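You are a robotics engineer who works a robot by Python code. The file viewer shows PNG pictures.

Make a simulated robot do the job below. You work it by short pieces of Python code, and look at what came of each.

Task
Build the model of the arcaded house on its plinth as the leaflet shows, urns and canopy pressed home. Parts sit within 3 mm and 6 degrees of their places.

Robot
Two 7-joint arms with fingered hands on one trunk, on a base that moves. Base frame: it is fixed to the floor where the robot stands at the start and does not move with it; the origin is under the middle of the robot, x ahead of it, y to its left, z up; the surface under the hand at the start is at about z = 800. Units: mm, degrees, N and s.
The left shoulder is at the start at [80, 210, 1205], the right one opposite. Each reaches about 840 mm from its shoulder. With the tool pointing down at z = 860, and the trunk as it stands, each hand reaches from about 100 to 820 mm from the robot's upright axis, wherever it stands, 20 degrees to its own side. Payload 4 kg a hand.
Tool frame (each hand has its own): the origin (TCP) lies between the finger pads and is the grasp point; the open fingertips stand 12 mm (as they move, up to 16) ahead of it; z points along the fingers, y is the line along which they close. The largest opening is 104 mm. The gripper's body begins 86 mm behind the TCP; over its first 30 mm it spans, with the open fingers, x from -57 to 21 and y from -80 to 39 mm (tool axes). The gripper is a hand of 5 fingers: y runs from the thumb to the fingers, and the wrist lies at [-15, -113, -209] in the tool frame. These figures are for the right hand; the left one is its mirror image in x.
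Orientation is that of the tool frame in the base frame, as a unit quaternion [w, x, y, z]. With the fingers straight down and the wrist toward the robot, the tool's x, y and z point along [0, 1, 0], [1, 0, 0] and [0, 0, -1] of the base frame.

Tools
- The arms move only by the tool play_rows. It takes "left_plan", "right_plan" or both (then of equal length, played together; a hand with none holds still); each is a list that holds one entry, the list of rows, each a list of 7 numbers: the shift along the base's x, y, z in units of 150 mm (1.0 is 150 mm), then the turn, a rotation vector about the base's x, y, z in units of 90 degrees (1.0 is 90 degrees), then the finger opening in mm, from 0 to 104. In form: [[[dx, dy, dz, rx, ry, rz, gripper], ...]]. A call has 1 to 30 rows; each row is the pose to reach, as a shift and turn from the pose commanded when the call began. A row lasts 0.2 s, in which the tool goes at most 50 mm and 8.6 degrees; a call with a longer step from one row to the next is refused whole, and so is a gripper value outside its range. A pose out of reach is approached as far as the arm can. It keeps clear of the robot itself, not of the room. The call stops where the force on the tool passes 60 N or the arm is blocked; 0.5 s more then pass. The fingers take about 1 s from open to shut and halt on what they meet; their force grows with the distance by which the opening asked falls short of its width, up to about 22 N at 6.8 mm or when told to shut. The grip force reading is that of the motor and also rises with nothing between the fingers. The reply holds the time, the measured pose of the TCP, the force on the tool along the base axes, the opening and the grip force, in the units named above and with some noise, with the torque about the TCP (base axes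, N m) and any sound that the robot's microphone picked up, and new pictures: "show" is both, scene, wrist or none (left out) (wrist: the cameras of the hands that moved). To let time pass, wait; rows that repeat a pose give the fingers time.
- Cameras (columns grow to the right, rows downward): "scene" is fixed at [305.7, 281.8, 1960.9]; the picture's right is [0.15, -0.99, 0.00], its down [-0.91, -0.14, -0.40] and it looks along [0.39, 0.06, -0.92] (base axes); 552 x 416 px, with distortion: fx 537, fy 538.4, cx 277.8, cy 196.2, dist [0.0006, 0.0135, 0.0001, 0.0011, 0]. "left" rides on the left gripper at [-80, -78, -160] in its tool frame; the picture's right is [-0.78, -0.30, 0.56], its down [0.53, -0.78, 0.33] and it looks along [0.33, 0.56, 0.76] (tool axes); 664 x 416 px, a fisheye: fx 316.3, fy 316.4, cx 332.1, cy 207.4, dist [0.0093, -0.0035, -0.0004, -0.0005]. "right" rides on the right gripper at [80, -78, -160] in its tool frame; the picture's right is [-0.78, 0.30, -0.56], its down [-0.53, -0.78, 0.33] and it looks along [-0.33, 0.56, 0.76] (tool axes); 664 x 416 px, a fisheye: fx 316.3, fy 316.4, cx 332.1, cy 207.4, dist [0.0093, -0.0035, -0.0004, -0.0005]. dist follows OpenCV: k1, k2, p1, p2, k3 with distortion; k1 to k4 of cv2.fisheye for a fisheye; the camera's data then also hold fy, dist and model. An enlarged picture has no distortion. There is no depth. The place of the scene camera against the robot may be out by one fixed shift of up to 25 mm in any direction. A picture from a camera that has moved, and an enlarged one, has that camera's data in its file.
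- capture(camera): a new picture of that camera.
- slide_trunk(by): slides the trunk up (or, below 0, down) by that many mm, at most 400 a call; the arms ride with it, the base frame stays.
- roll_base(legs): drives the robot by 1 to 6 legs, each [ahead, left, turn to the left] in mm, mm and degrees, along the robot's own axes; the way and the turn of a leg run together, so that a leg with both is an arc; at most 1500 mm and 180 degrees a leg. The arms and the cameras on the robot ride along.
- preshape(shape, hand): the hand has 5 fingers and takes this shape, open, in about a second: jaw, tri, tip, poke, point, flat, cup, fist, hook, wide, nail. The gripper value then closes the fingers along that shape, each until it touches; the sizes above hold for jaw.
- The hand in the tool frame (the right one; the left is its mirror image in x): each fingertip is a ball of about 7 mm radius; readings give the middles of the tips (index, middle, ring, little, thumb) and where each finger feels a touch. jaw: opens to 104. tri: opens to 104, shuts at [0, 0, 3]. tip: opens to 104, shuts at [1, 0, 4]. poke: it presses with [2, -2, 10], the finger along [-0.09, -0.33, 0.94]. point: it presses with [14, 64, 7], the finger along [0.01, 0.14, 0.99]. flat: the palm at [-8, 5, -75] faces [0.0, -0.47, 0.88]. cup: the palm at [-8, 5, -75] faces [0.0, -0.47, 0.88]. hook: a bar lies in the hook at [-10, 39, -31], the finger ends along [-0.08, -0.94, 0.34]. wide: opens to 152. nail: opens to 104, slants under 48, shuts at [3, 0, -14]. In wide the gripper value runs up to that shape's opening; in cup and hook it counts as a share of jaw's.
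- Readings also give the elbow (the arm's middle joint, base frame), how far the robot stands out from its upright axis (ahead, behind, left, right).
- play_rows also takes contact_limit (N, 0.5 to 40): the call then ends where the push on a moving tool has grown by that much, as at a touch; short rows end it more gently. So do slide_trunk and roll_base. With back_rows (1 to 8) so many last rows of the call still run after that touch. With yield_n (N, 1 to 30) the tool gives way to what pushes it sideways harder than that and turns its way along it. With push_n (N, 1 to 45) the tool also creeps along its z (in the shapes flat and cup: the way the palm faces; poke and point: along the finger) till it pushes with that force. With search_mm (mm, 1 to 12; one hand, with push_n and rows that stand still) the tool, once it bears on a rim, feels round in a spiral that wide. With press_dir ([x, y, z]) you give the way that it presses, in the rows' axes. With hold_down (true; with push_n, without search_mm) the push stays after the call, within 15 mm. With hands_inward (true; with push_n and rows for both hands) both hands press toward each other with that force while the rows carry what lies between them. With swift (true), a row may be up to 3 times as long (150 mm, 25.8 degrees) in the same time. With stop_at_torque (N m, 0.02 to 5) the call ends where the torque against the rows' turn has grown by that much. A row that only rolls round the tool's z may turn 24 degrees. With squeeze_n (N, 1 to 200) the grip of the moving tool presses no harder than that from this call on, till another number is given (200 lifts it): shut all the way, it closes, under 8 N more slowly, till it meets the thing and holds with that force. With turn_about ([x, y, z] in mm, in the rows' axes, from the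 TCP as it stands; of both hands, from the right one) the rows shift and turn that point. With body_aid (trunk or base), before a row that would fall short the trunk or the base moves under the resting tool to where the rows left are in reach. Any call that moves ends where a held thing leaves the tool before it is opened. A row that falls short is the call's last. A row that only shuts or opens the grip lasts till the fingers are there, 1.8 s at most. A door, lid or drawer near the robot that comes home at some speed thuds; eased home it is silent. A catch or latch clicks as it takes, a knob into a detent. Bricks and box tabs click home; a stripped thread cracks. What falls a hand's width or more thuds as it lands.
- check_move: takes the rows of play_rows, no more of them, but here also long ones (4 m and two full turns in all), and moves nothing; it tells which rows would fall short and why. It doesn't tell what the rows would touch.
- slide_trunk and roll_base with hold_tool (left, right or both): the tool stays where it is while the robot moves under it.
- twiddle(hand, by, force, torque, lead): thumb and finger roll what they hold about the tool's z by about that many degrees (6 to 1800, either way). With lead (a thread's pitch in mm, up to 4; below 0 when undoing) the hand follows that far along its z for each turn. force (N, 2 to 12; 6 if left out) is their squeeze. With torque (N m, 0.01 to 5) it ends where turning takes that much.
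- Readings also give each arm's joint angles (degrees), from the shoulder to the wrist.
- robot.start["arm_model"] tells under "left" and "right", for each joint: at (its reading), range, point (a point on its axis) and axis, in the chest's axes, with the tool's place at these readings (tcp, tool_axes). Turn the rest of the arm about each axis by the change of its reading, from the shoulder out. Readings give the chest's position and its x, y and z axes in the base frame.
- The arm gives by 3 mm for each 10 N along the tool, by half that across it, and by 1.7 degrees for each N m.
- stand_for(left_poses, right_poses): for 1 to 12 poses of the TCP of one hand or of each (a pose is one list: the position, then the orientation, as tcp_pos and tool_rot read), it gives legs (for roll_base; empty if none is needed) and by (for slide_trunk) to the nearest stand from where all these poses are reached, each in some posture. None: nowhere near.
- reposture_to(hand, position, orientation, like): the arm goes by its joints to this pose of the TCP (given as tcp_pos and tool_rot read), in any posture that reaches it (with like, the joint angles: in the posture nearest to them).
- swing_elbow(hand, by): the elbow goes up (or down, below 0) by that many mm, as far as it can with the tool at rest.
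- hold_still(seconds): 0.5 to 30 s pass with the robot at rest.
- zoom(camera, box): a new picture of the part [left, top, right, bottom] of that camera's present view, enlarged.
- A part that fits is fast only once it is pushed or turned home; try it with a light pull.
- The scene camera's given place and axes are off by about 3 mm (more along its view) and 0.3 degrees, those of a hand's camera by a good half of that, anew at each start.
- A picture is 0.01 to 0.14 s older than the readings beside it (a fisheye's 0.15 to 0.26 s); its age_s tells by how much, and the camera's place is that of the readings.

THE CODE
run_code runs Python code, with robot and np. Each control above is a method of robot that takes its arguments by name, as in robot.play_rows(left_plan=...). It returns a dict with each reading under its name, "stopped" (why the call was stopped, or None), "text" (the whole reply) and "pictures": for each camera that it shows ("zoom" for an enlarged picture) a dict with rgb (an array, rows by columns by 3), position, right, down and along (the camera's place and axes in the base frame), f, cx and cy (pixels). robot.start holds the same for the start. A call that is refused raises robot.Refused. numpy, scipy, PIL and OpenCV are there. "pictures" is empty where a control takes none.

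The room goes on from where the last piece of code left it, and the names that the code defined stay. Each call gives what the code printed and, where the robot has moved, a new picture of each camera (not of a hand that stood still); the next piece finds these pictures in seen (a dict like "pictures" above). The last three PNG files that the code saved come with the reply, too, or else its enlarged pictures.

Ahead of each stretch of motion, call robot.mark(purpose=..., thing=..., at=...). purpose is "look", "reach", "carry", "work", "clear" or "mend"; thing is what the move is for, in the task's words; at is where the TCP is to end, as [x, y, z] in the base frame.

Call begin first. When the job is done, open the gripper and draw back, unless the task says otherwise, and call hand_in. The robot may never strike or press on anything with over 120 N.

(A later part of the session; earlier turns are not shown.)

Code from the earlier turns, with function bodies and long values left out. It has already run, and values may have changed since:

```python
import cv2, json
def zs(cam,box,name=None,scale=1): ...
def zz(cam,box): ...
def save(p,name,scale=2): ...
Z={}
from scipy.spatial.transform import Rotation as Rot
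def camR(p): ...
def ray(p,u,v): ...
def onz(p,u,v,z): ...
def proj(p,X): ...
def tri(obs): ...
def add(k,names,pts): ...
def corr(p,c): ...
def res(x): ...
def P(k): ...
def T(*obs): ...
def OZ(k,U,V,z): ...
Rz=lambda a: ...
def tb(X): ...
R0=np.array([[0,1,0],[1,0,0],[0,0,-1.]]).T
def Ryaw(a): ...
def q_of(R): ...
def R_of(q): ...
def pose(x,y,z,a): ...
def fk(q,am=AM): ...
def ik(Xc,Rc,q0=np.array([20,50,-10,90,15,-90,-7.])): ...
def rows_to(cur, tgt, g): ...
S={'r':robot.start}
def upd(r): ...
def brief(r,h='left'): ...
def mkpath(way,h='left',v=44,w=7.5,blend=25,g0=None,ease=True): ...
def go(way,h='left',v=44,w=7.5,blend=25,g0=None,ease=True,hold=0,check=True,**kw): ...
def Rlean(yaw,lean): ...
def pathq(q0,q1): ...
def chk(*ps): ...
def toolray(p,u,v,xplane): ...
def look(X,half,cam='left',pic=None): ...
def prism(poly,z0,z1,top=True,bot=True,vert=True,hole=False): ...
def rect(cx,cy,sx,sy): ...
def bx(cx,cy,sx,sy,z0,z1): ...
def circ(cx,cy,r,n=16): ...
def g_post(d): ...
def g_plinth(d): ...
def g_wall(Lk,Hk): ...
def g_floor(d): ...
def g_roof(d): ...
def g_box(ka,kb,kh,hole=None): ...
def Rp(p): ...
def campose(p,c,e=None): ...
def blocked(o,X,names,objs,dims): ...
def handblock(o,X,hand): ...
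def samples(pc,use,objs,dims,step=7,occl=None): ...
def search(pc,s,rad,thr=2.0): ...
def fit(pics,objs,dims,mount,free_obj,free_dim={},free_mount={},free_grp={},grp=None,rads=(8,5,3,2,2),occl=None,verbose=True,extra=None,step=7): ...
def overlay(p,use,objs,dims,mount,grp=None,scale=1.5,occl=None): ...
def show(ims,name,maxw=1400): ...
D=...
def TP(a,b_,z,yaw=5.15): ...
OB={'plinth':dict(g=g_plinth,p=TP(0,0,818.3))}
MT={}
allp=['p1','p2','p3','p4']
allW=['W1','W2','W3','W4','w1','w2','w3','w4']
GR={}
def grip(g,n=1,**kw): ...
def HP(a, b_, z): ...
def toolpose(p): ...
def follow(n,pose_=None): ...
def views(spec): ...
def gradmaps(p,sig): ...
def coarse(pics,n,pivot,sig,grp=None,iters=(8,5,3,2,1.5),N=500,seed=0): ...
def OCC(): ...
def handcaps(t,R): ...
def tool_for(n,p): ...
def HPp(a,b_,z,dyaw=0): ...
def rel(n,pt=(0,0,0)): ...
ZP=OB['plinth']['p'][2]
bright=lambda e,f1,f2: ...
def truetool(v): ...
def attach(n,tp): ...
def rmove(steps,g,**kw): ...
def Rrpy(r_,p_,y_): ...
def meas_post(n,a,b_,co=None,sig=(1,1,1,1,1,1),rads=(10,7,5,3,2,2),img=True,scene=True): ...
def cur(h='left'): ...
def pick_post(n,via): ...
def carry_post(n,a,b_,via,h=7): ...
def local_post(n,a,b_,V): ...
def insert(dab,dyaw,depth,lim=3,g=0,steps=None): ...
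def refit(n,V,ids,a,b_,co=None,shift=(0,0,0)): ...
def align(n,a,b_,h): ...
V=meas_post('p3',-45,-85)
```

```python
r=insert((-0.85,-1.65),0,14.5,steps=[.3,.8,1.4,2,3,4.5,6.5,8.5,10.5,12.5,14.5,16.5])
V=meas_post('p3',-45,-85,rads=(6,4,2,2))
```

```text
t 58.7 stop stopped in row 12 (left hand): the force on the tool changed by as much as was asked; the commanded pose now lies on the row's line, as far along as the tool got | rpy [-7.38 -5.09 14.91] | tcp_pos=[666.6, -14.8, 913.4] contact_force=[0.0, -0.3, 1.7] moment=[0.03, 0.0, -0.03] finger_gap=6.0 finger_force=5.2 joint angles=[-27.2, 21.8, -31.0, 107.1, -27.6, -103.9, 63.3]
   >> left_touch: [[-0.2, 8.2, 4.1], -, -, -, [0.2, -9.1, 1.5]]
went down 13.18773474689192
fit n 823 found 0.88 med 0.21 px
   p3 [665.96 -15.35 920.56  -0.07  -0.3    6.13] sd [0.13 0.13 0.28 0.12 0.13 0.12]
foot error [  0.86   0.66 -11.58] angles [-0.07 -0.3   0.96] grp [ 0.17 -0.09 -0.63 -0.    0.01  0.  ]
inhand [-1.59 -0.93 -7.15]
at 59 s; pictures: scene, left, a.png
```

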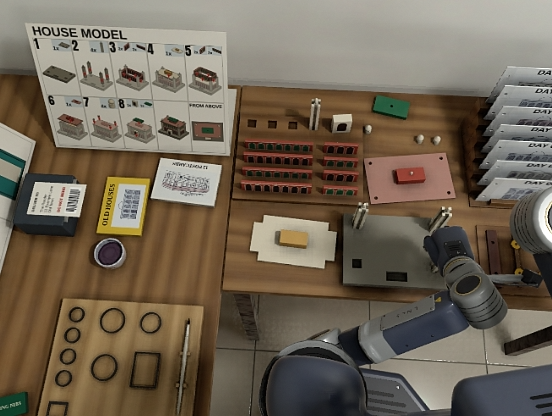

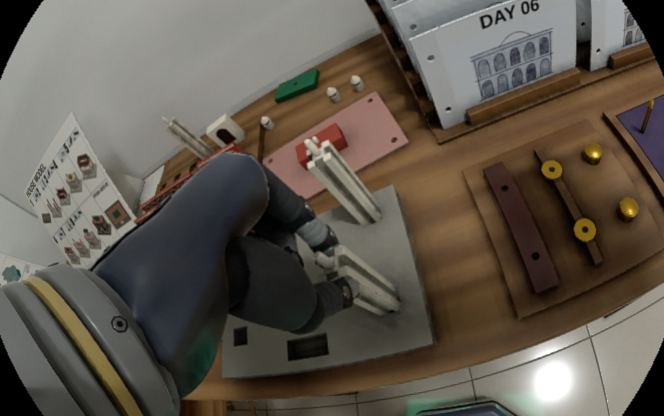

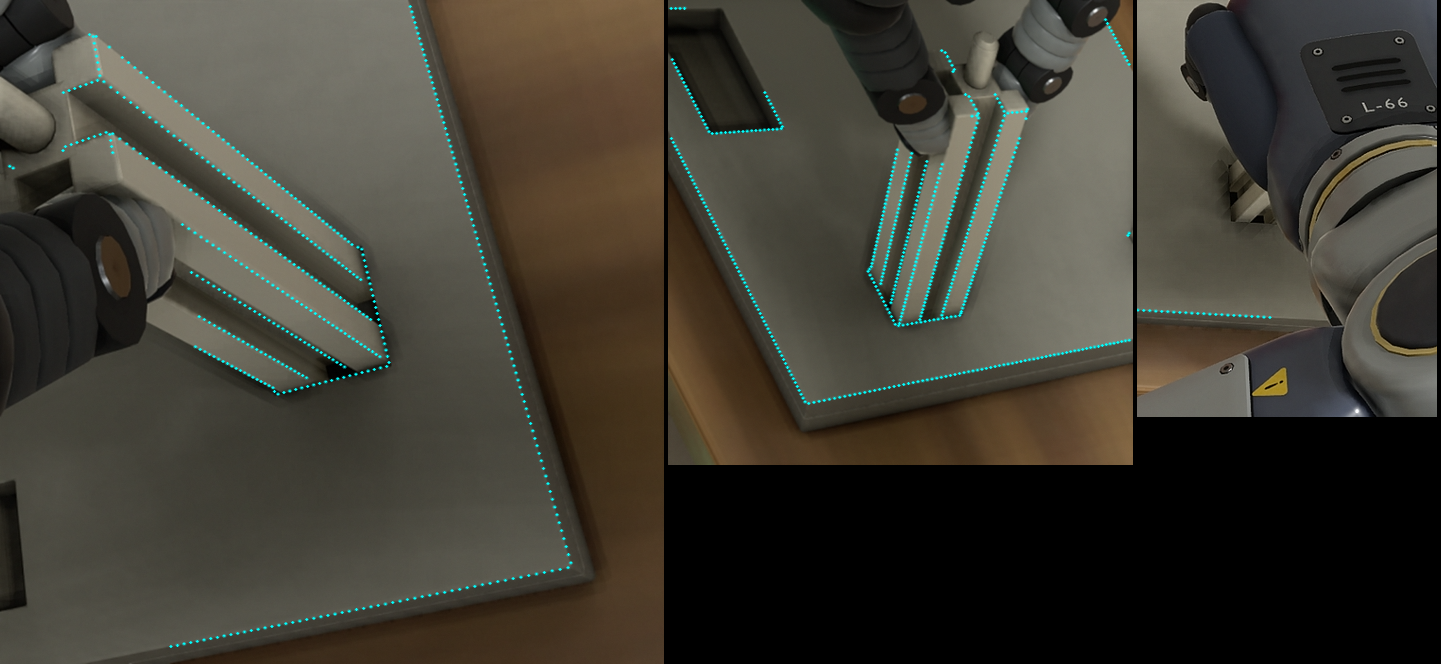

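```python
robot.mark(purpose='clear',thing='third post',at=[667,-15,965])
r=grip(32)
t,R=cur()
r=pick_post('p4',[(t+[0,0,54],R,34)])
r=grip(0,1,squeeze_n=8)
r=carry_post('p4',-45,85,[[900,280,978],HP(60,165,975),HP(-30,135,955)],h=9)
V=meas_post('p4',-45,85,co=[1,1,1,4,3,4])
```

```text
t 60.2 stop None | rpy [-7.35 -4.93 14.9 ] | tcp_pos=[666.6, -14.4, 913.9] contact_force=[0.5, -0.4, -0.1] moment=[0.01, -0.02, -0.02] finger_gap=34.8 finger_force=0.0 joint angles=[-27.2, 21.8, -31.1, 107.1, -27.6, -103.9, 63.4]
   tips [-0.8, 23.4, 4.4] [-0.1, -26.7, 4.1]
t 65.1 stop None | rpy [-0.14 -3.57  9.75] | tcp_pos=[980.8, 287.7, 906.6] contact_force=[0.0, -0.3, 0.1] moment=[0.02, 0.01, -0.01] finger_gap=32.9 finger_force=0.0 joint angles=[8.6, 53.4, -8.6, 52.7, 1.3, -65.4, 8.9]
t 66.6 stop None | rpy [-0.14 -3.57  9.75] | tcp_pos=[980.4, 288.7, 905.9] contact_force=[0.8, -0.6, 0.3] moment=[0.03, 0.0, 0.0] finger_gap=14.2 finger_force=3.3 joint angles=[8.6, 53.4, -8.6, 52.7, 1.4, -65.4, 8.8]
   >> left_touch: [[-1.1, 6.4, 2.7], -, -, -, [1.2, -10.5, 1.5]]
   tips [-1.5, 10.3, 2.8] [0.1, -14.6, 3.4]
t 69.8 stop None | rpy [-0.14 -3.57  9.75] | tcp_pos=[650.0, 154.0, 932.7] contact_force=[-0.2, 0.2, -0.5] moment=[0.0, 0.0, 0.0] finger_gap=12.1 finger_force=7.9 joint angles=[-2.9, 6.4, -25.2, 130.6, -21.7, -102.0, 27.5]
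   >> left_touch: [[-0.9, 7.1, 3.5], -, -, -, [-0.5, -11.1, 0.3]]
coarse p4 [-0.38 -1.03 -0.17  6.58 -0.53  1.39] score 2.06
fit n 1063 found 0.34 med 0.47 px
   p4 [652.91 151.42 942.78   5.85  -0.06   0.78] sd [0.1  0.12 0.2  0.11 0.1  0.18]
foot error [ 3.29  9.47 11.23] angles [ 5.85 -0.06 -4.39] grp [ 0.17 -0.1  -0.48 -0.01 -0.02 -0.02]
inhand [-2.56  2.13 -9.42]
at 70 s; pictures: scene, left, a.png
```

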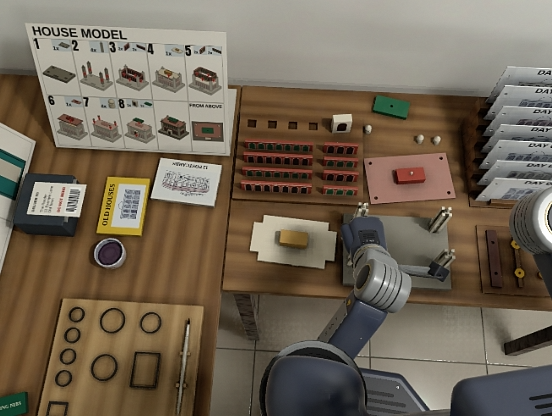

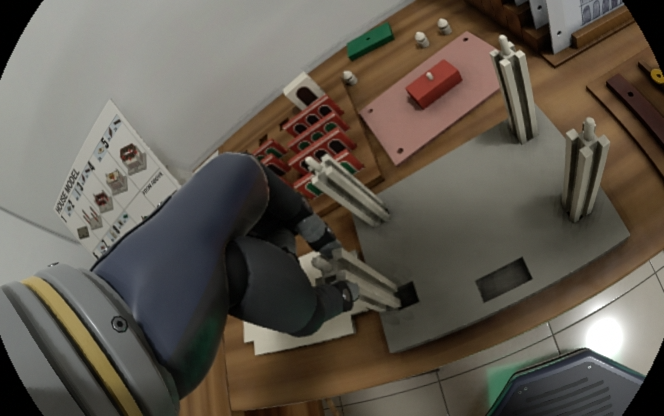

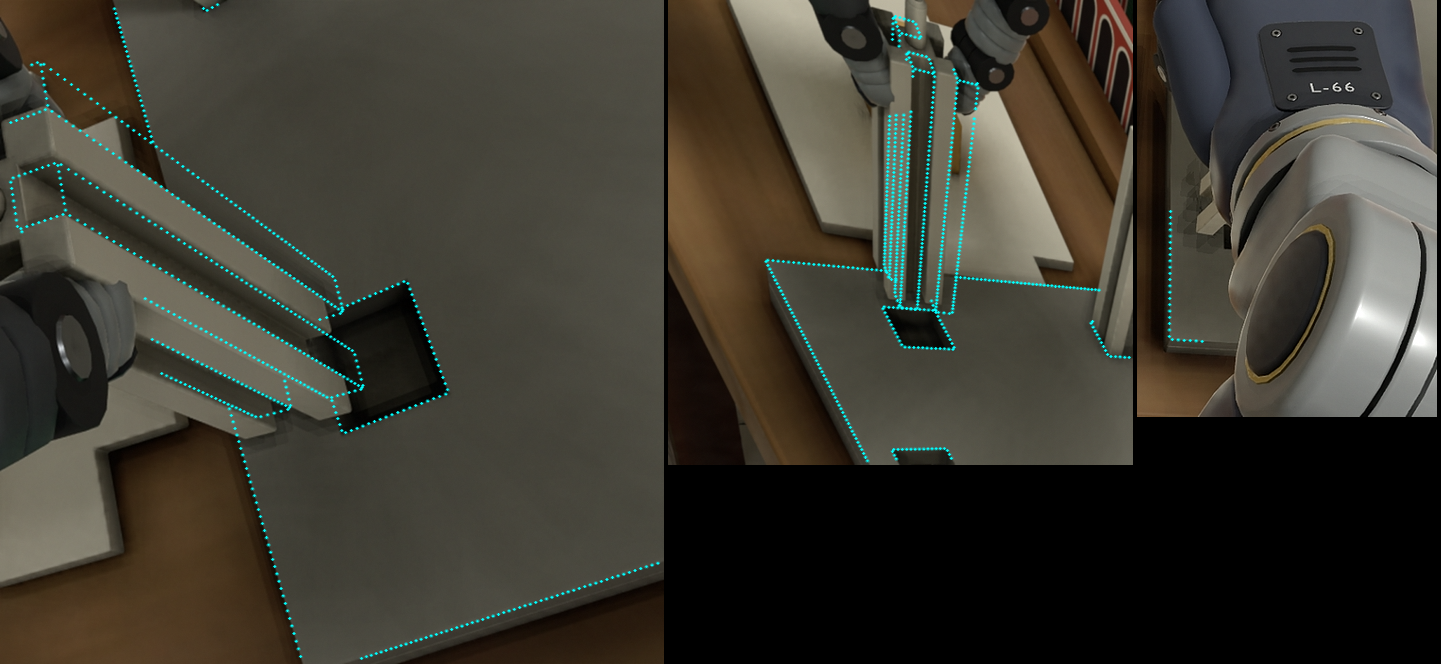

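```python
refit('p4',V,[0,2,4],-45,85,co=[1,1.5,1,1.5,1.5,3],shift=(-4.5,1,0))
```

```text
coarse p4 [-1.31 -0.67  0.82  1.33 -1.3  -1.54] score 3.45
fit n 951 found 0.84 med 0.24 px
   p4 [646.56 151.18 944.13   7.32  -1.44  -0.98] sd [0.06 0.07 0.12 0.04 0.04 0.12]
foot error [ 0.26 12.32 12.94] angles [ 7.32 -1.44 -6.15]
inhand [ -1.72  -4.07 -11.15]
at 70 s; pictures: a.png
```

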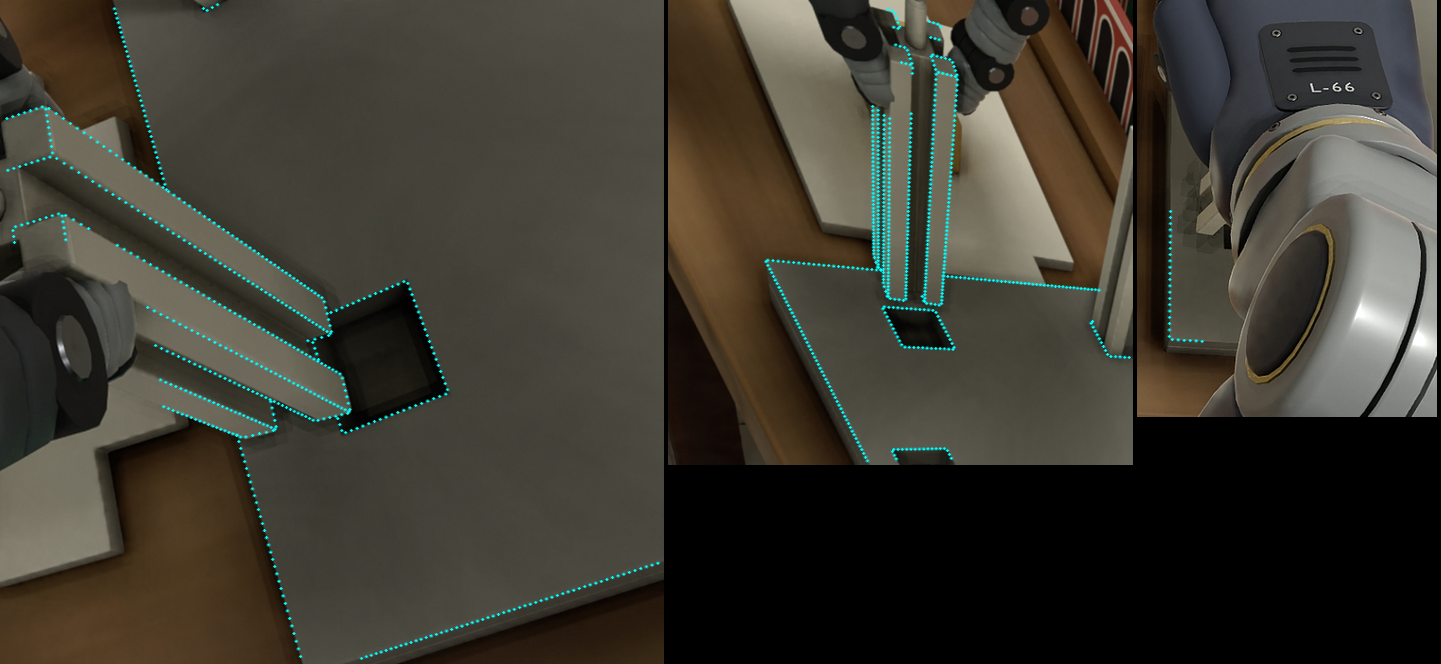

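```python
align('p4',-45,85,2.5)
V=meas_post('p4',-45,85,scene=False)
g=local_post('p4',-45,85,V)
```

```text
t 71.5 stop None | rpy [-7.08 -0.9  15.86] | tcp_pos=[654.0, 155.8, 923.7] contact_force=[0.0, 0.4, -0.4] moment=[-0.02, 0.01, 0.02] finger_gap=12.2 finger_force=8.0 joint angles=[-1.0, 4.7, -22.4, 130.0, -17.1, -99.7, 33.9]
   >> left_touch: [[-1.0, 7.0, 3.3], -, -, -, [0.2, -10.4, 1.5]]
fit n 996 found 0.90 med 0.24 px
   p4 [650.27 152.91 935.05   0.37  -0.13   4.84] sd [0.06 0.07 0.13 0.04 0.03 0.11]
foot error [0.07 0.51 2.92] angles [ 0.37 -0.13 -0.34] grp [ 0.98 -0.36 -0.3  -0.02  0.01 -0.07]
inhand [ -1.73  -4.02 -11.02]
fit n 394 found 0.98 med 0.38 px
   p4 [650.23 152.75 935.42   0.37  -0.13   5.35] sd [0.05 0.07 0.19 0.2 ]
LOCAL foot error [0.   0.35 3.28] [ 0.37 -0.13  0.17] [array([ 0.  , -0.09]), array([ 0.02, -0.11])]
at 72 s; pictures: scene, left, a.png
```

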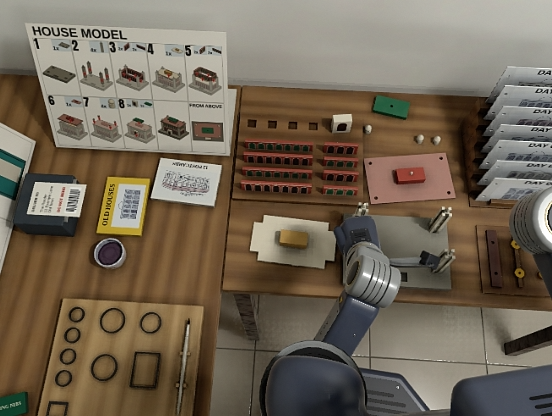

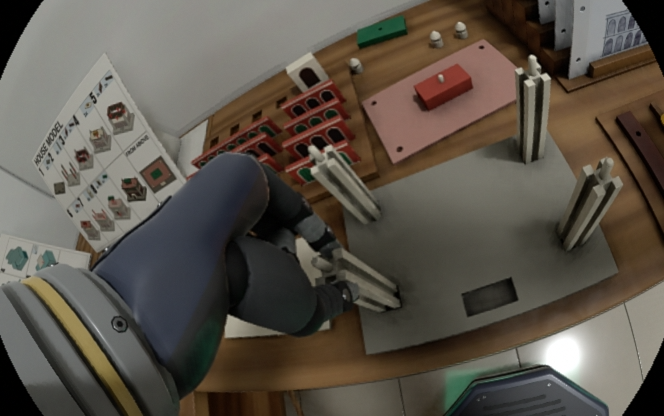

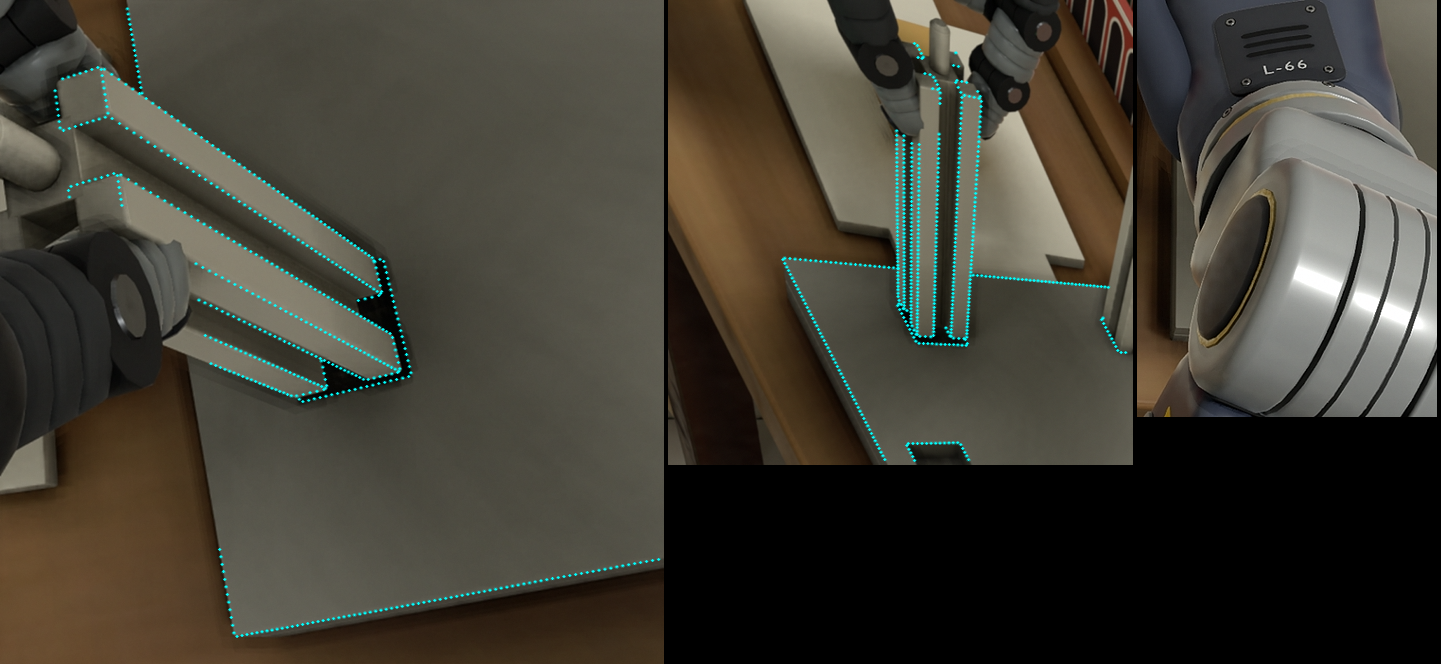

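```python
r=insert((0,-0.4),0,15,steps=[.5,1.3,2.3,3.5,5,7,9,11,13,15,17])
V=meas_post('p4',-45,85,rads=(6,4,2,2),scene=False)
save(zz('left',[0,150,200,350]),'b.png',1.4)
save(zz('left',[330,270,664,416]),'c.png',1.6)
```

```text
t 74.2 stop stopped in row 11 (left hand): the force on the tool changed by as much as was asked; the commanded pose now lies on the row's line, as far along as the tool got | rpy [-7.01 -0.99 15.86] | tcp_pos=[654.5, 153.6, 910.5] contact_force=[-0.1, 0.4, 0.0] moment=[-0.02, -0.02, 0.0] finger_gap=12.2 finger_force=7.1 joint angles=[-0.9, 2.1, -22.3, 128.7, -17.7, -96.0, 34.2]
   >> left_touch: [[-1.1, 8.0, 3.0], -, -, -, [-0.5, -11.1, 1.2]]
went down 13.473771671947702
fit n 794 found 0.83 med 0.18 px
   p4 [652.2  151.65 922.03   1.19   0.62   5.84] sd [0.08 0.1  0.2  0.09 0.08 0.13]
foot error [  0.37   0.68 -10.08] angles [1.19 0.62 0.67] grp [-0.36 -0.67  0.94  0.05  0.    0.05]
inhand [ -2.31  -3.58 -11.17]
at 74 s; pictures: scene, left, a.png, b.png, c.png
```

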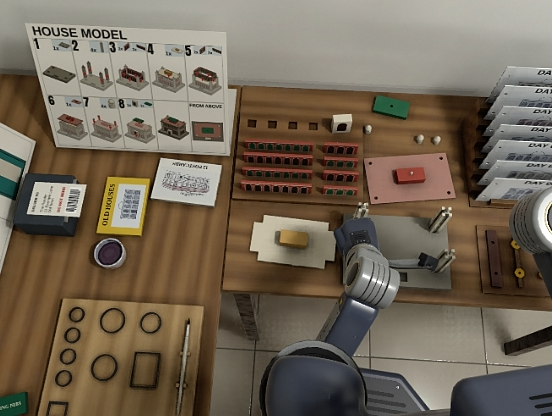

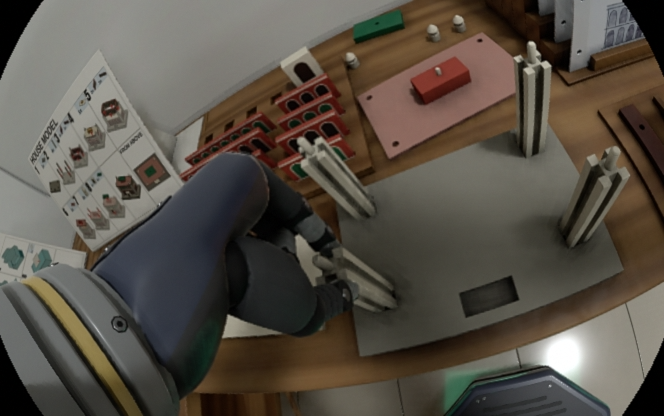

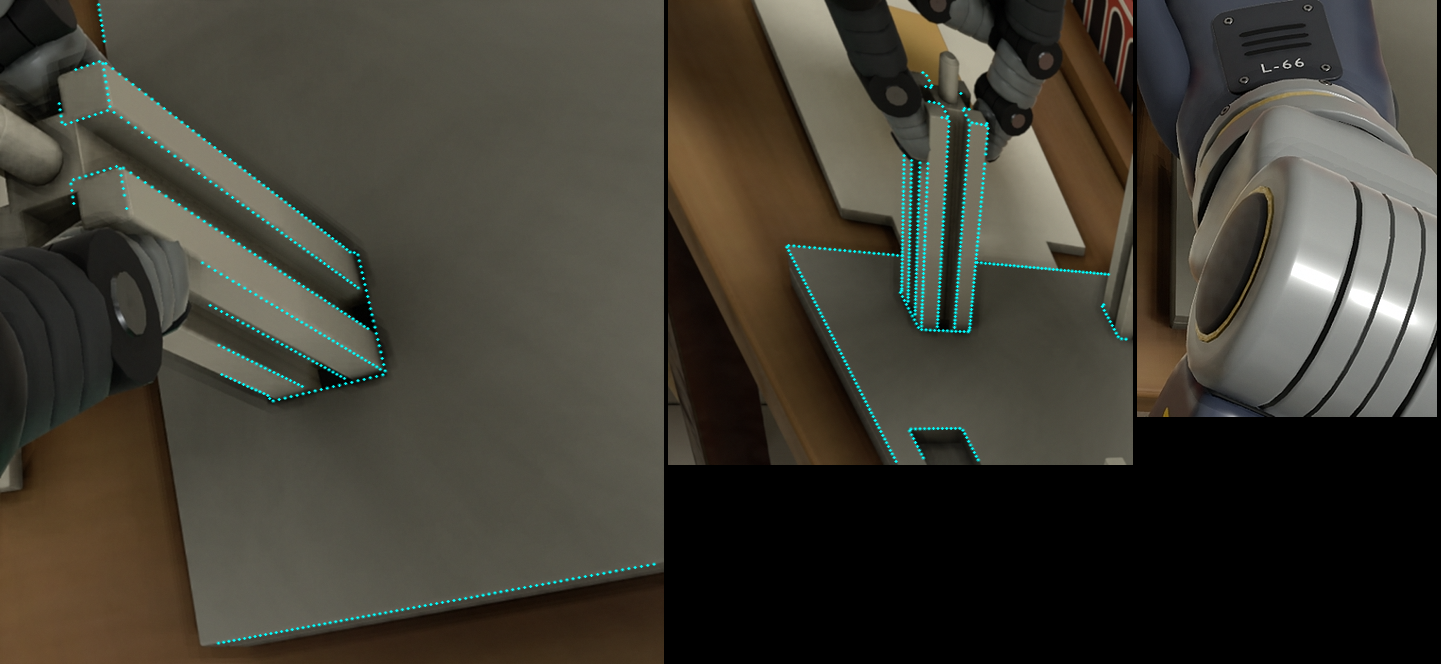

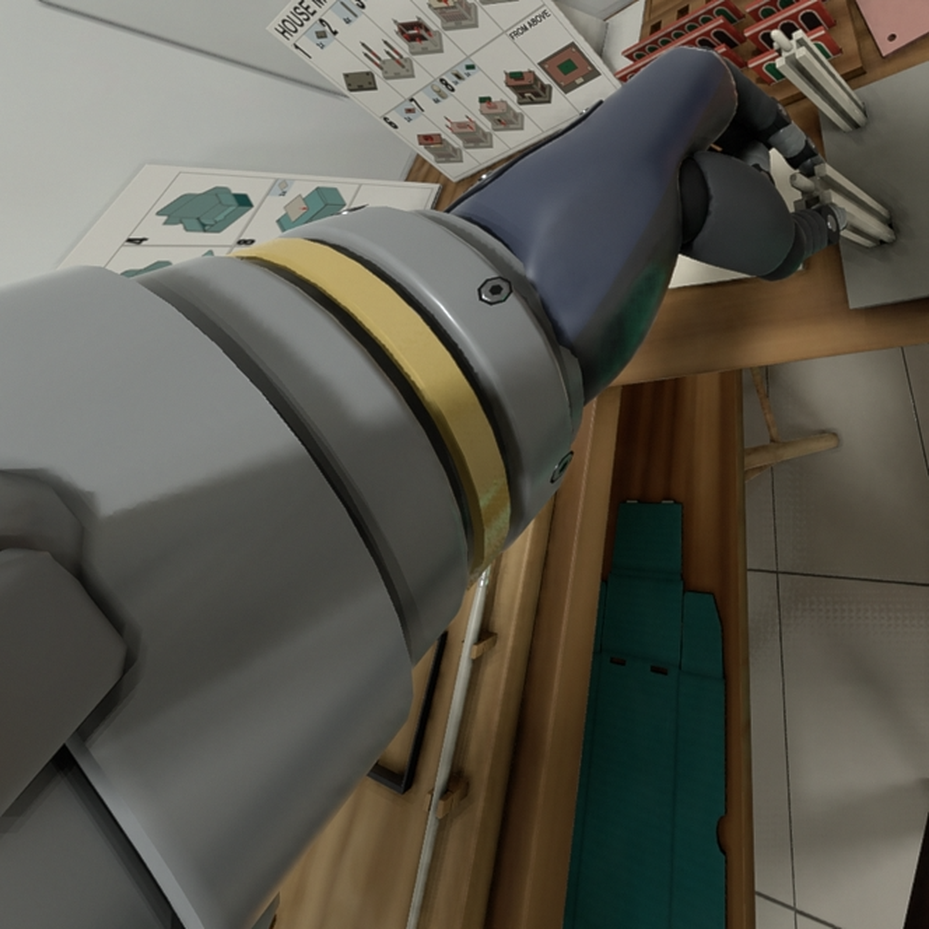

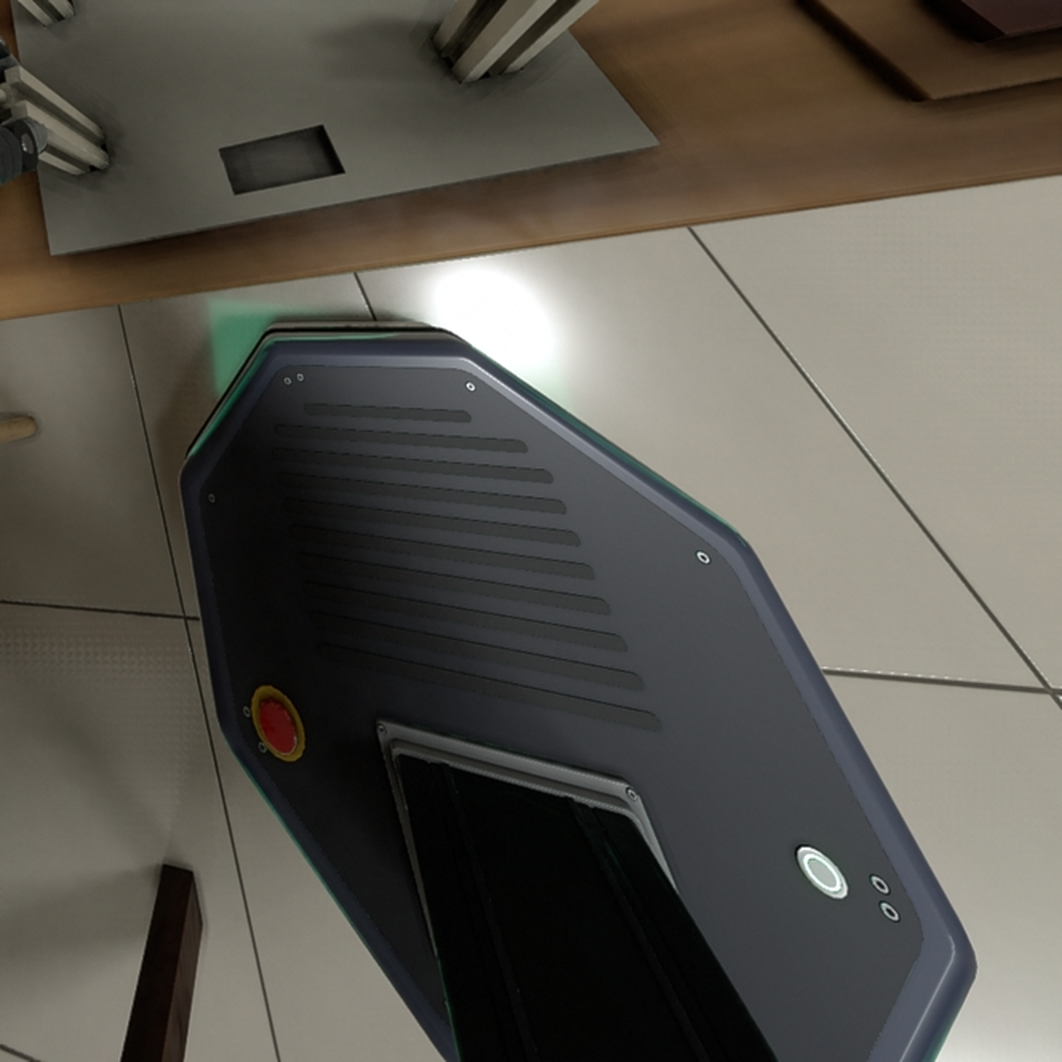

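```python
robot.mark(purpose='clear',thing='fourth post',at=[690,200,965])
r=grip(32)
t,R=cur()
r=go([(t+[0,0,50],R,34),([715,250,965],Rrpy(0,-2,8),50)],g0=32,blend=18)
robot.mark(purpose='reach',thing='long dark wall',at=[799,353,848])
r=upd(robot.preshape(shape='tri',hand='left')); brief(r); print(r['left_fingertips'])
```

```text
t 75.8 stop None | rpy [-7.01 -0.99 15.86] | tcp_pos=[653.9, 154.7, 910.1] contact_force=[0.4, 0.8, -0.2] moment=[0.0, 0.03, 0.0] finger_gap=36.4 finger_force=0.0 joint angles=[-0.8, 1.9, -22.2, 128.8, -17.6, -95.7, 34.0]
   tips [-0.1, 22.9, 4.0] [0.1, -25.6, 3.3]
t 78.5 stop None | rpy [ 0.02 -1.95  8.27] | tcp_pos=[716.5, 249.3, 964.4] contact_force=[-0.3, 0.7, -0.2] moment=[0.02, 0.01, 0.02] finger_gap=49.5 finger_force=0.1 joint angles=[12.1, 21.5, -12.0, 122.5, -1.2, -104.9, 8.2]
t 79.4 stop None | rpy [-0.05 -1.87  8.28] | tcp_pos=[716.5, 249.5, 964.3] contact_force=[-0.1, -0.3, -0.6] moment=[-0.01, 0.02, -0.03] finger_gap=92.5 finger_force=0.0 joint angles=[12.1, 21.5, -12.0, 122.5, -1.2, -104.8, 8.2]
[[-7.4, 57.3, 3.8], [8.5, 52.5, 4.8], [25.1, -6.9, -54.7], [35.5, -8.3, -62.1], [-0.1, -58.9, 2.2]]
at 80 s; pictures: scene, left
```

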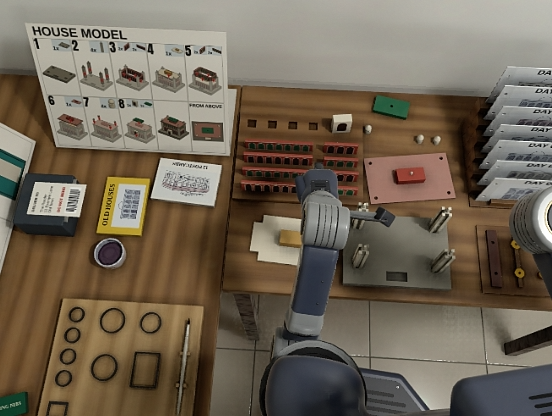

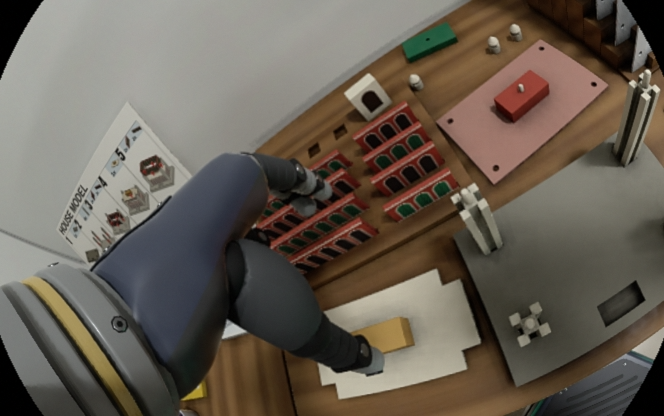

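```python
SOCK={'p1':(45,85),'p2':(45,-85),'p3':(-45,-85),'p4':(-45,85)}
for n,(a,b_) in SOCK.items(): OB[n]['p'][:]=HPp(a,b_,ZP-10+D['pL'])
V,tp=views([('left',HP(-45,85,920),30),('left',HP(45,85,880),55),('left',HP(0,0,819),150),('scene',HP(0,85,870),45),('scene',HP(0,-85,870),45),('right',HP(0,0,870),90),('left',HP(45,-85,880),55)])
gs={V[0]['grp']:[.7,.7,.7,.06,.06,.06],V[5]['grp']:[.7,.7,.7,.06,.06,.06]}
fit([(V[2],['plinth']),(V[5],['plinth']),(V[1],['plinth'])],OB,D,MT,{},free_grp=gs,grp=GR,rads=(10,5,3,2),step=12)
fit([(V[i],allp) for i in (0,1,3,4,5,6)],OB,D,MT,{n:[.7,.7,.5,.3,.3,2] for n in allp},grp=GR,rads=(10,6,4,2,2),step=10)
for n in allp: print(n,*rel(n))
show([cv2.resize(V[0]['rgb'],None,fx=1.2,fy=1.2),overlay(V[0],allp,OB,D,MT,GR,scale=1.2)],'a.png',1600)
show([overlay(V[3],allp,OB,D,MT,GR),overlay(V[4],allp,OB,D,MT,GR)],'b.png',1600)
```

```text
fit n 326 found 0.94 med 0.15 px
   grp left_17 [ 0.47 -0.55  0.45  0.03  0.01  0.  ]
   grp right_17 [-0.01  0.57 -0.22 -0.02 -0.01  0.01]
fit n 1118 found 0.90 med 0.33 px
   p1 [740.13 161.44 922.46   0.06   0.08   5.79] sd [0.11 0.04 0.25 0.05 0.12 0.22]
   p2 [755.72  -8.15 922.12   0.     0.03   5.2 ] sd [0.13 0.14 0.29 0.14 0.13 0.48]
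   p3 [665.88 -16.29 922.32  -0.02   0.07   5.  ] sd [0.13 0.15 0.3  0.15 0.13 0.61]
   p4 [650.59 153.19 922.88   0.15   0.05   5.01] sd [0.02 0.02 0.29 0.11 0.08 0.11]
p1 [ 45.07  85.17 102.72] [0.06 0.08 0.62]
p2 [ 45.31 -85.13 102.38] [0.   0.03 0.03]
p3 [-44.9  -85.14 102.58] [-0.02  0.07 -0.18]
p4 [-44.85  85.02 103.14] [ 0.15  0.05 -0.16]
at 80 s; pictures: a.png, b.png
```

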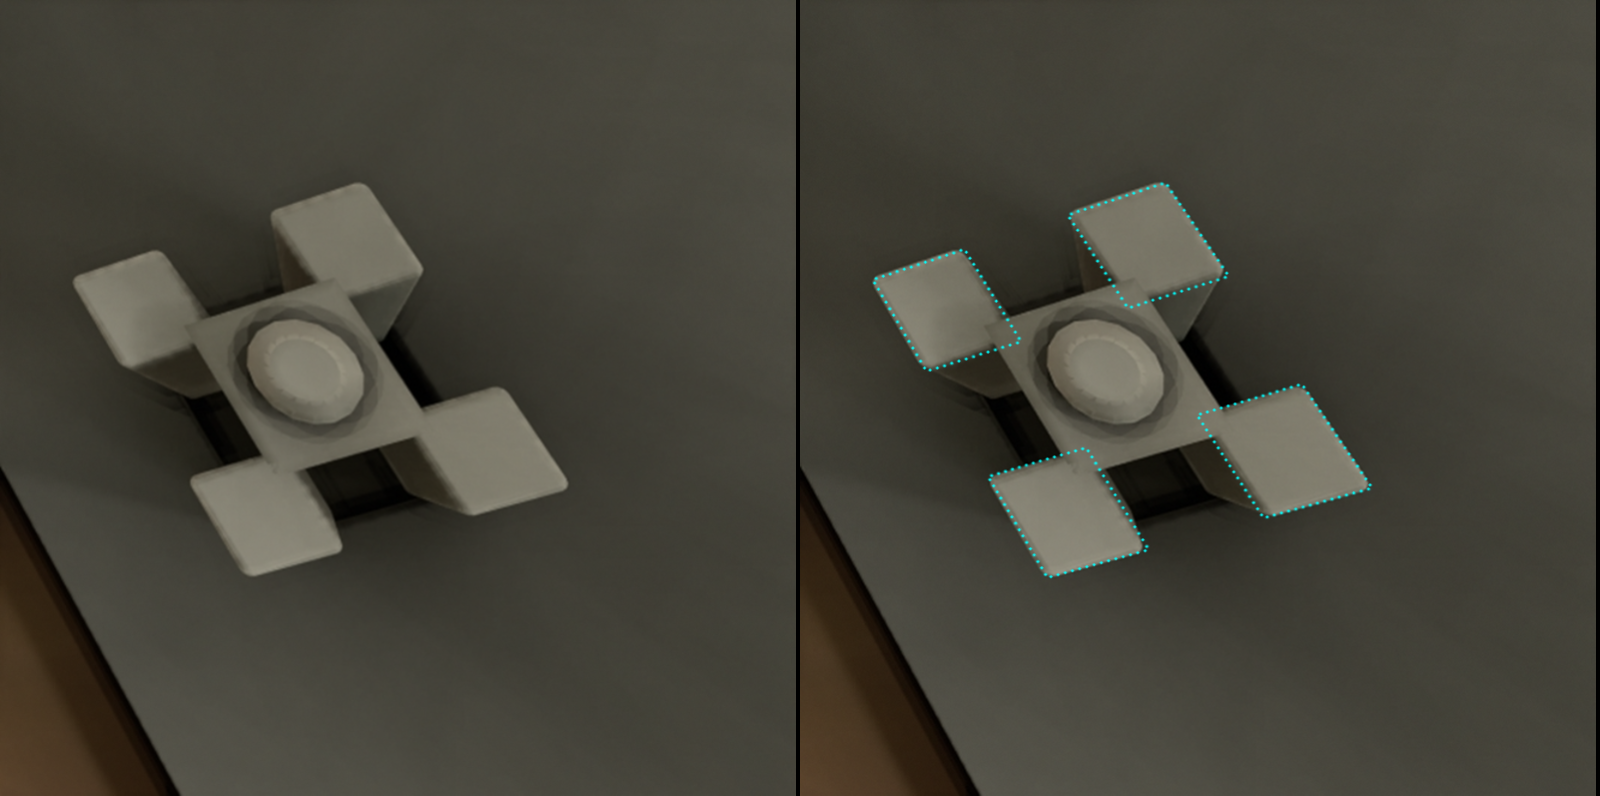

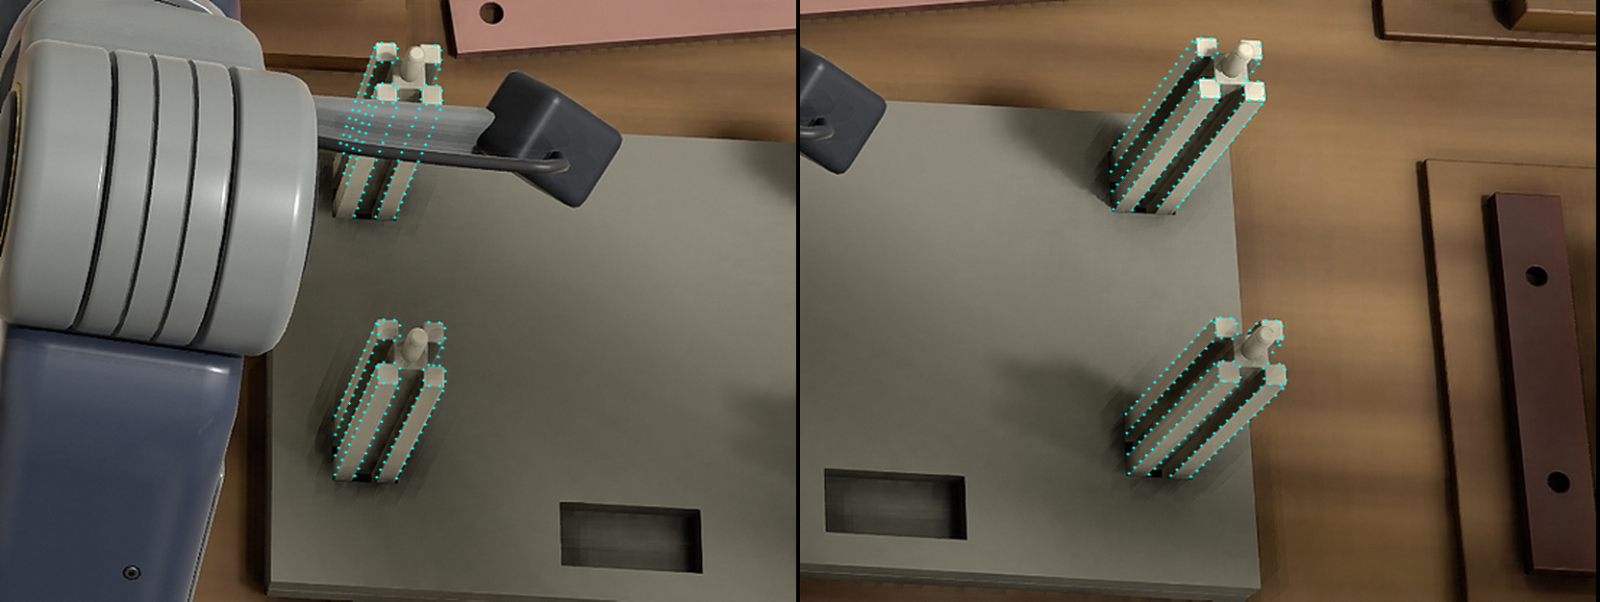

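```python
for u,v in [(186,326),(332,281),(428,432),(280,476)]:
    X=onz(campose(V[0],MT['left'],GR[V[0]['grp']]),(u+.5)/1.2-.5,(v+.5)/1.2-.5,OB['p4']['p'][2]); print(Rz(-5)@(X-OB['p4']['p'][:3]))
S['tp']=truetool(V[0]); S['tpt']=S['r']['time']
# refresh the walls in the rack from here
W=views([('left',OB['W2']['p'][:3]+[0,-40,-10],70),('left',OB['w2']['p'][:3]+[15,0,-10],65)])[0]
for w in W: w['grp']=V[0]['grp']
fit([(W[0],allW),(W[1],allW),(Z['D4'],allW),(Z['wallsL'],allW),(Z['wallsS'],allW),(Z['l3'],allW),(Z['r1'],allW)],OB,D,MT,{n:[1.5,1,1,0,0,.3] for n in allW},{'wt':1,'LL':.5,'LS':.5},grp=GR,rads=(5,3,2,2),step=12)
for n in allW: print(n,*rel(n))
show([overlay(W[0],allW,OB,D,MT,GR,scale=1.2),overlay(W[1],allW,OB,D,MT,GR,scale=1.2)],'a.png',1600)
```

```text
[5.01 4.93 0.  ]
[ 4.93 -4.65  0.  ]
[-4.88 -4.53  0.  ]
[-4.94  4.77  0.  ]
fit n 1180 found 0.98 med 0.26 px
   W1 [798.5  352.56 854.33   0.     0.     5.17] sd [0.17 0.13 0.23 0.08]
   W2 [834.37 356.06 850.25   0.     0.     5.16] sd [0.19 0.13 0.23 0.08]
   W3 [870.33 359.24 854.17   0.     0.     5.17] sd [0.2  0.12 0.22 0.09]
   W4 [906.06 362.54 850.04   0.     0.     5.27] sd [0.16 0.12 0.16 0.09]
   w1 [811.84 207.95 849.88   0.     0.     5.26] sd [0.21 0.1  0.3  0.14]
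   w2 [847.55 211.23 854.24   0.     0.     5.25] sd [0.21 0.09 0.27 0.15]
   w3 [883.55 214.42 850.05   0.     0.     5.17] sd [0.26 0.09 0.28 0.16]
   w4 [919.12 217.83 854.16   0.     0.     5.2 ] sd [0.25 0.09 0.26 0.18]
   {'wt': 5.55, 'LL': 158.67, 'LS': 78.64}
W1 [120.43 270.25  34.59] [ 0.    0.   -0.01]
W2 [156.47 270.51  30.51] [ 0.    0.   -0.02]
W3 [192.57 270.43  34.43] [ 0.  0. -0.]
W4 [228.46 270.49  30.3 ] [0.  0.  0.1]
w1 [120.68 125.02  30.14] [0.   0.   0.09]
w2 [156.54 125.08  34.5 ] [0.   0.   0.08]
w3 [192.69 125.01  30.31] [ 0.  0. -0.]
w4 [228.41 125.2   34.42] [0.   0.   0.03]
at 80 s; pictures: a.png
```

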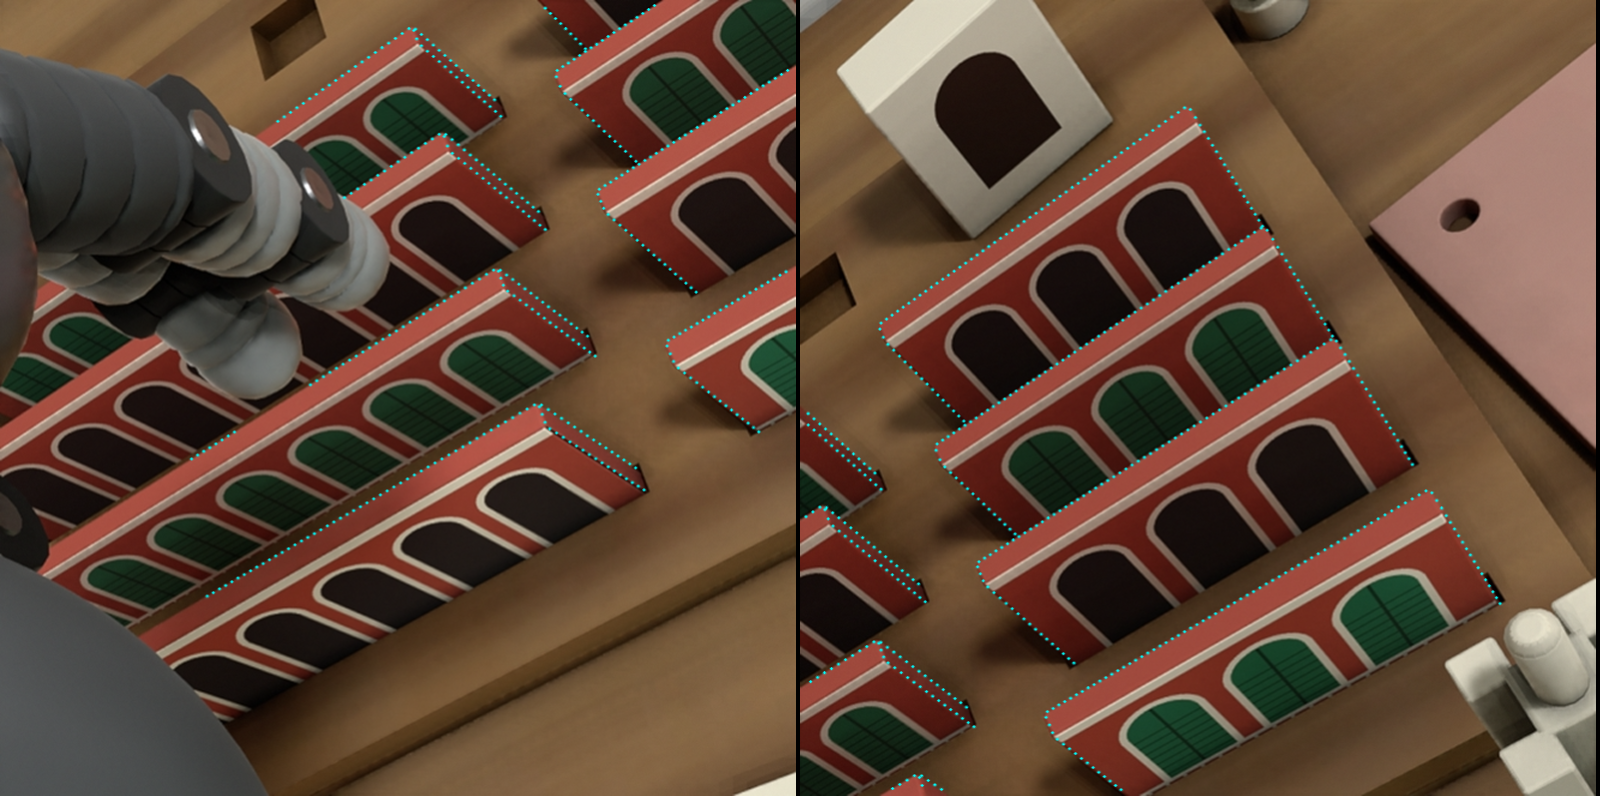

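```python
D.update(wt=5.6,LL=158.8,LS=78.8,HD=50.7,HG=46.6)
TRI=np.array([0.3,-1.0,3.4])
def reach_wall(n,via,g0,db=0,lean=0,pitch=-5,depth=9.5,op=19):
    p=OB[n]['p']; Rg=Rz(p[5])@Rot.from_euler('y',pitch,degrees=True).as_matrix()@Rot.from_euler('x',lean,degrees=True).as_matrix()@R0
    tg=p[:3]+Rz(p[5])@[0,db,-depth]-Rg@TRI
    robot.mark(purpose='reach',thing='wall',at=list(tg))
    return go(via+[(tg+[0,0,48],Rg,op+2),(tg+[0,0,24],Rg,op),(tg,Rg,op)],g0=g0,blend=16,v=36,hold=1)
r=reach_wall('W1',[],70); print(r['left_fingertips'])
```

```text
t 81.8 stop None | rpy [ 0.02 -4.95  5.11] | tcp_pos=[797.0, 352.9, 845.2] contact_force=[0.3, -0.4, -0.1] moment=[0.03, -0.01, 0.02] finger_gap=20.1 finger_force=0.1 joint angles=[23.4, 17.8, -4.4, 94.7, 11.1, -71.5, -13.2]
[[-8.7, 15.5, 4.7], [8.4, 16.9, 3.2], [25.1, -6.9, -54.7], [37.8, -8.4, -62.7], [-0.3, -16.6, 2.9]]
at 82 s; pictures: scene, left
```

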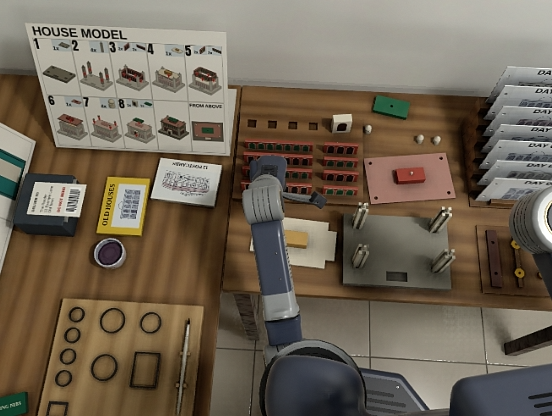

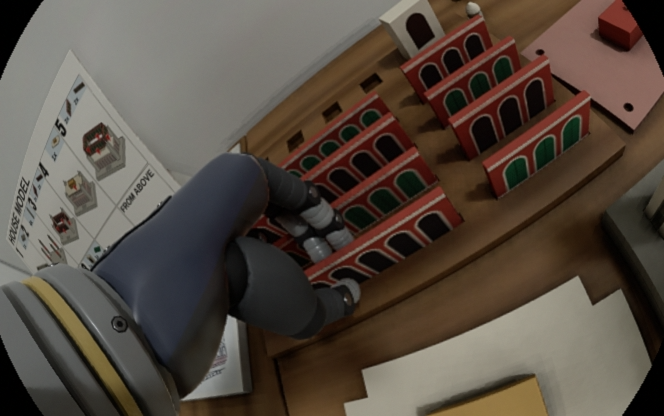

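```python
def locate(use,spec=None,v=True):
    t,R=toolpose(robot.capture(camera='left')['pictures']['left'])
    V,tp=views(spec or [('left',t+R@[0,20,20],110)])
    fit([(w,use) for w in V],OB,D,MT,{},free_grp={V[0]['grp']:[.8,.8,.8,.06,.06,.06]},grp=GR,rads=(8,5,3,2),step=10,verbose=v)
    S['tp']=truetool(V[0]); S['tpt']=S['r']['time']; return V
V=locate(allW,[('left',OB['w2']['p'][:3]+[15,60,-10],130)])
t,R=cur(); print(t,toolpose(V[0])[0]); print('wall top centre in tool',R.T@(OB['W1']['p'][:3]-t)); print(S['r']['chest position'],S['r']['trunk travel left (down, up)'])
p=OB['W1']['p']; Rg=Rz(p[5])@Rot.from_euler('y',-5,degrees=True).as_matrix()@R0; print(p[:3]+[0,0,-9.5]-Rg@TRI)
```

```text
fit n 322 found 0.94 med 0.25 px
   grp left_19 [ 0.28 -0.18  0.23 -0.03  0.06  0.02]
[797.28 352.1  846.64] [797.16 352.42 847.02]
wall top centre in tool [ 0.32  1.89 -7.56]
[263.5, 30.2, 1205.0] [-580.0, 260.0]
[799.23 352.32 848.3 ]
at 82 s; pictures: 388_zoom.png
```

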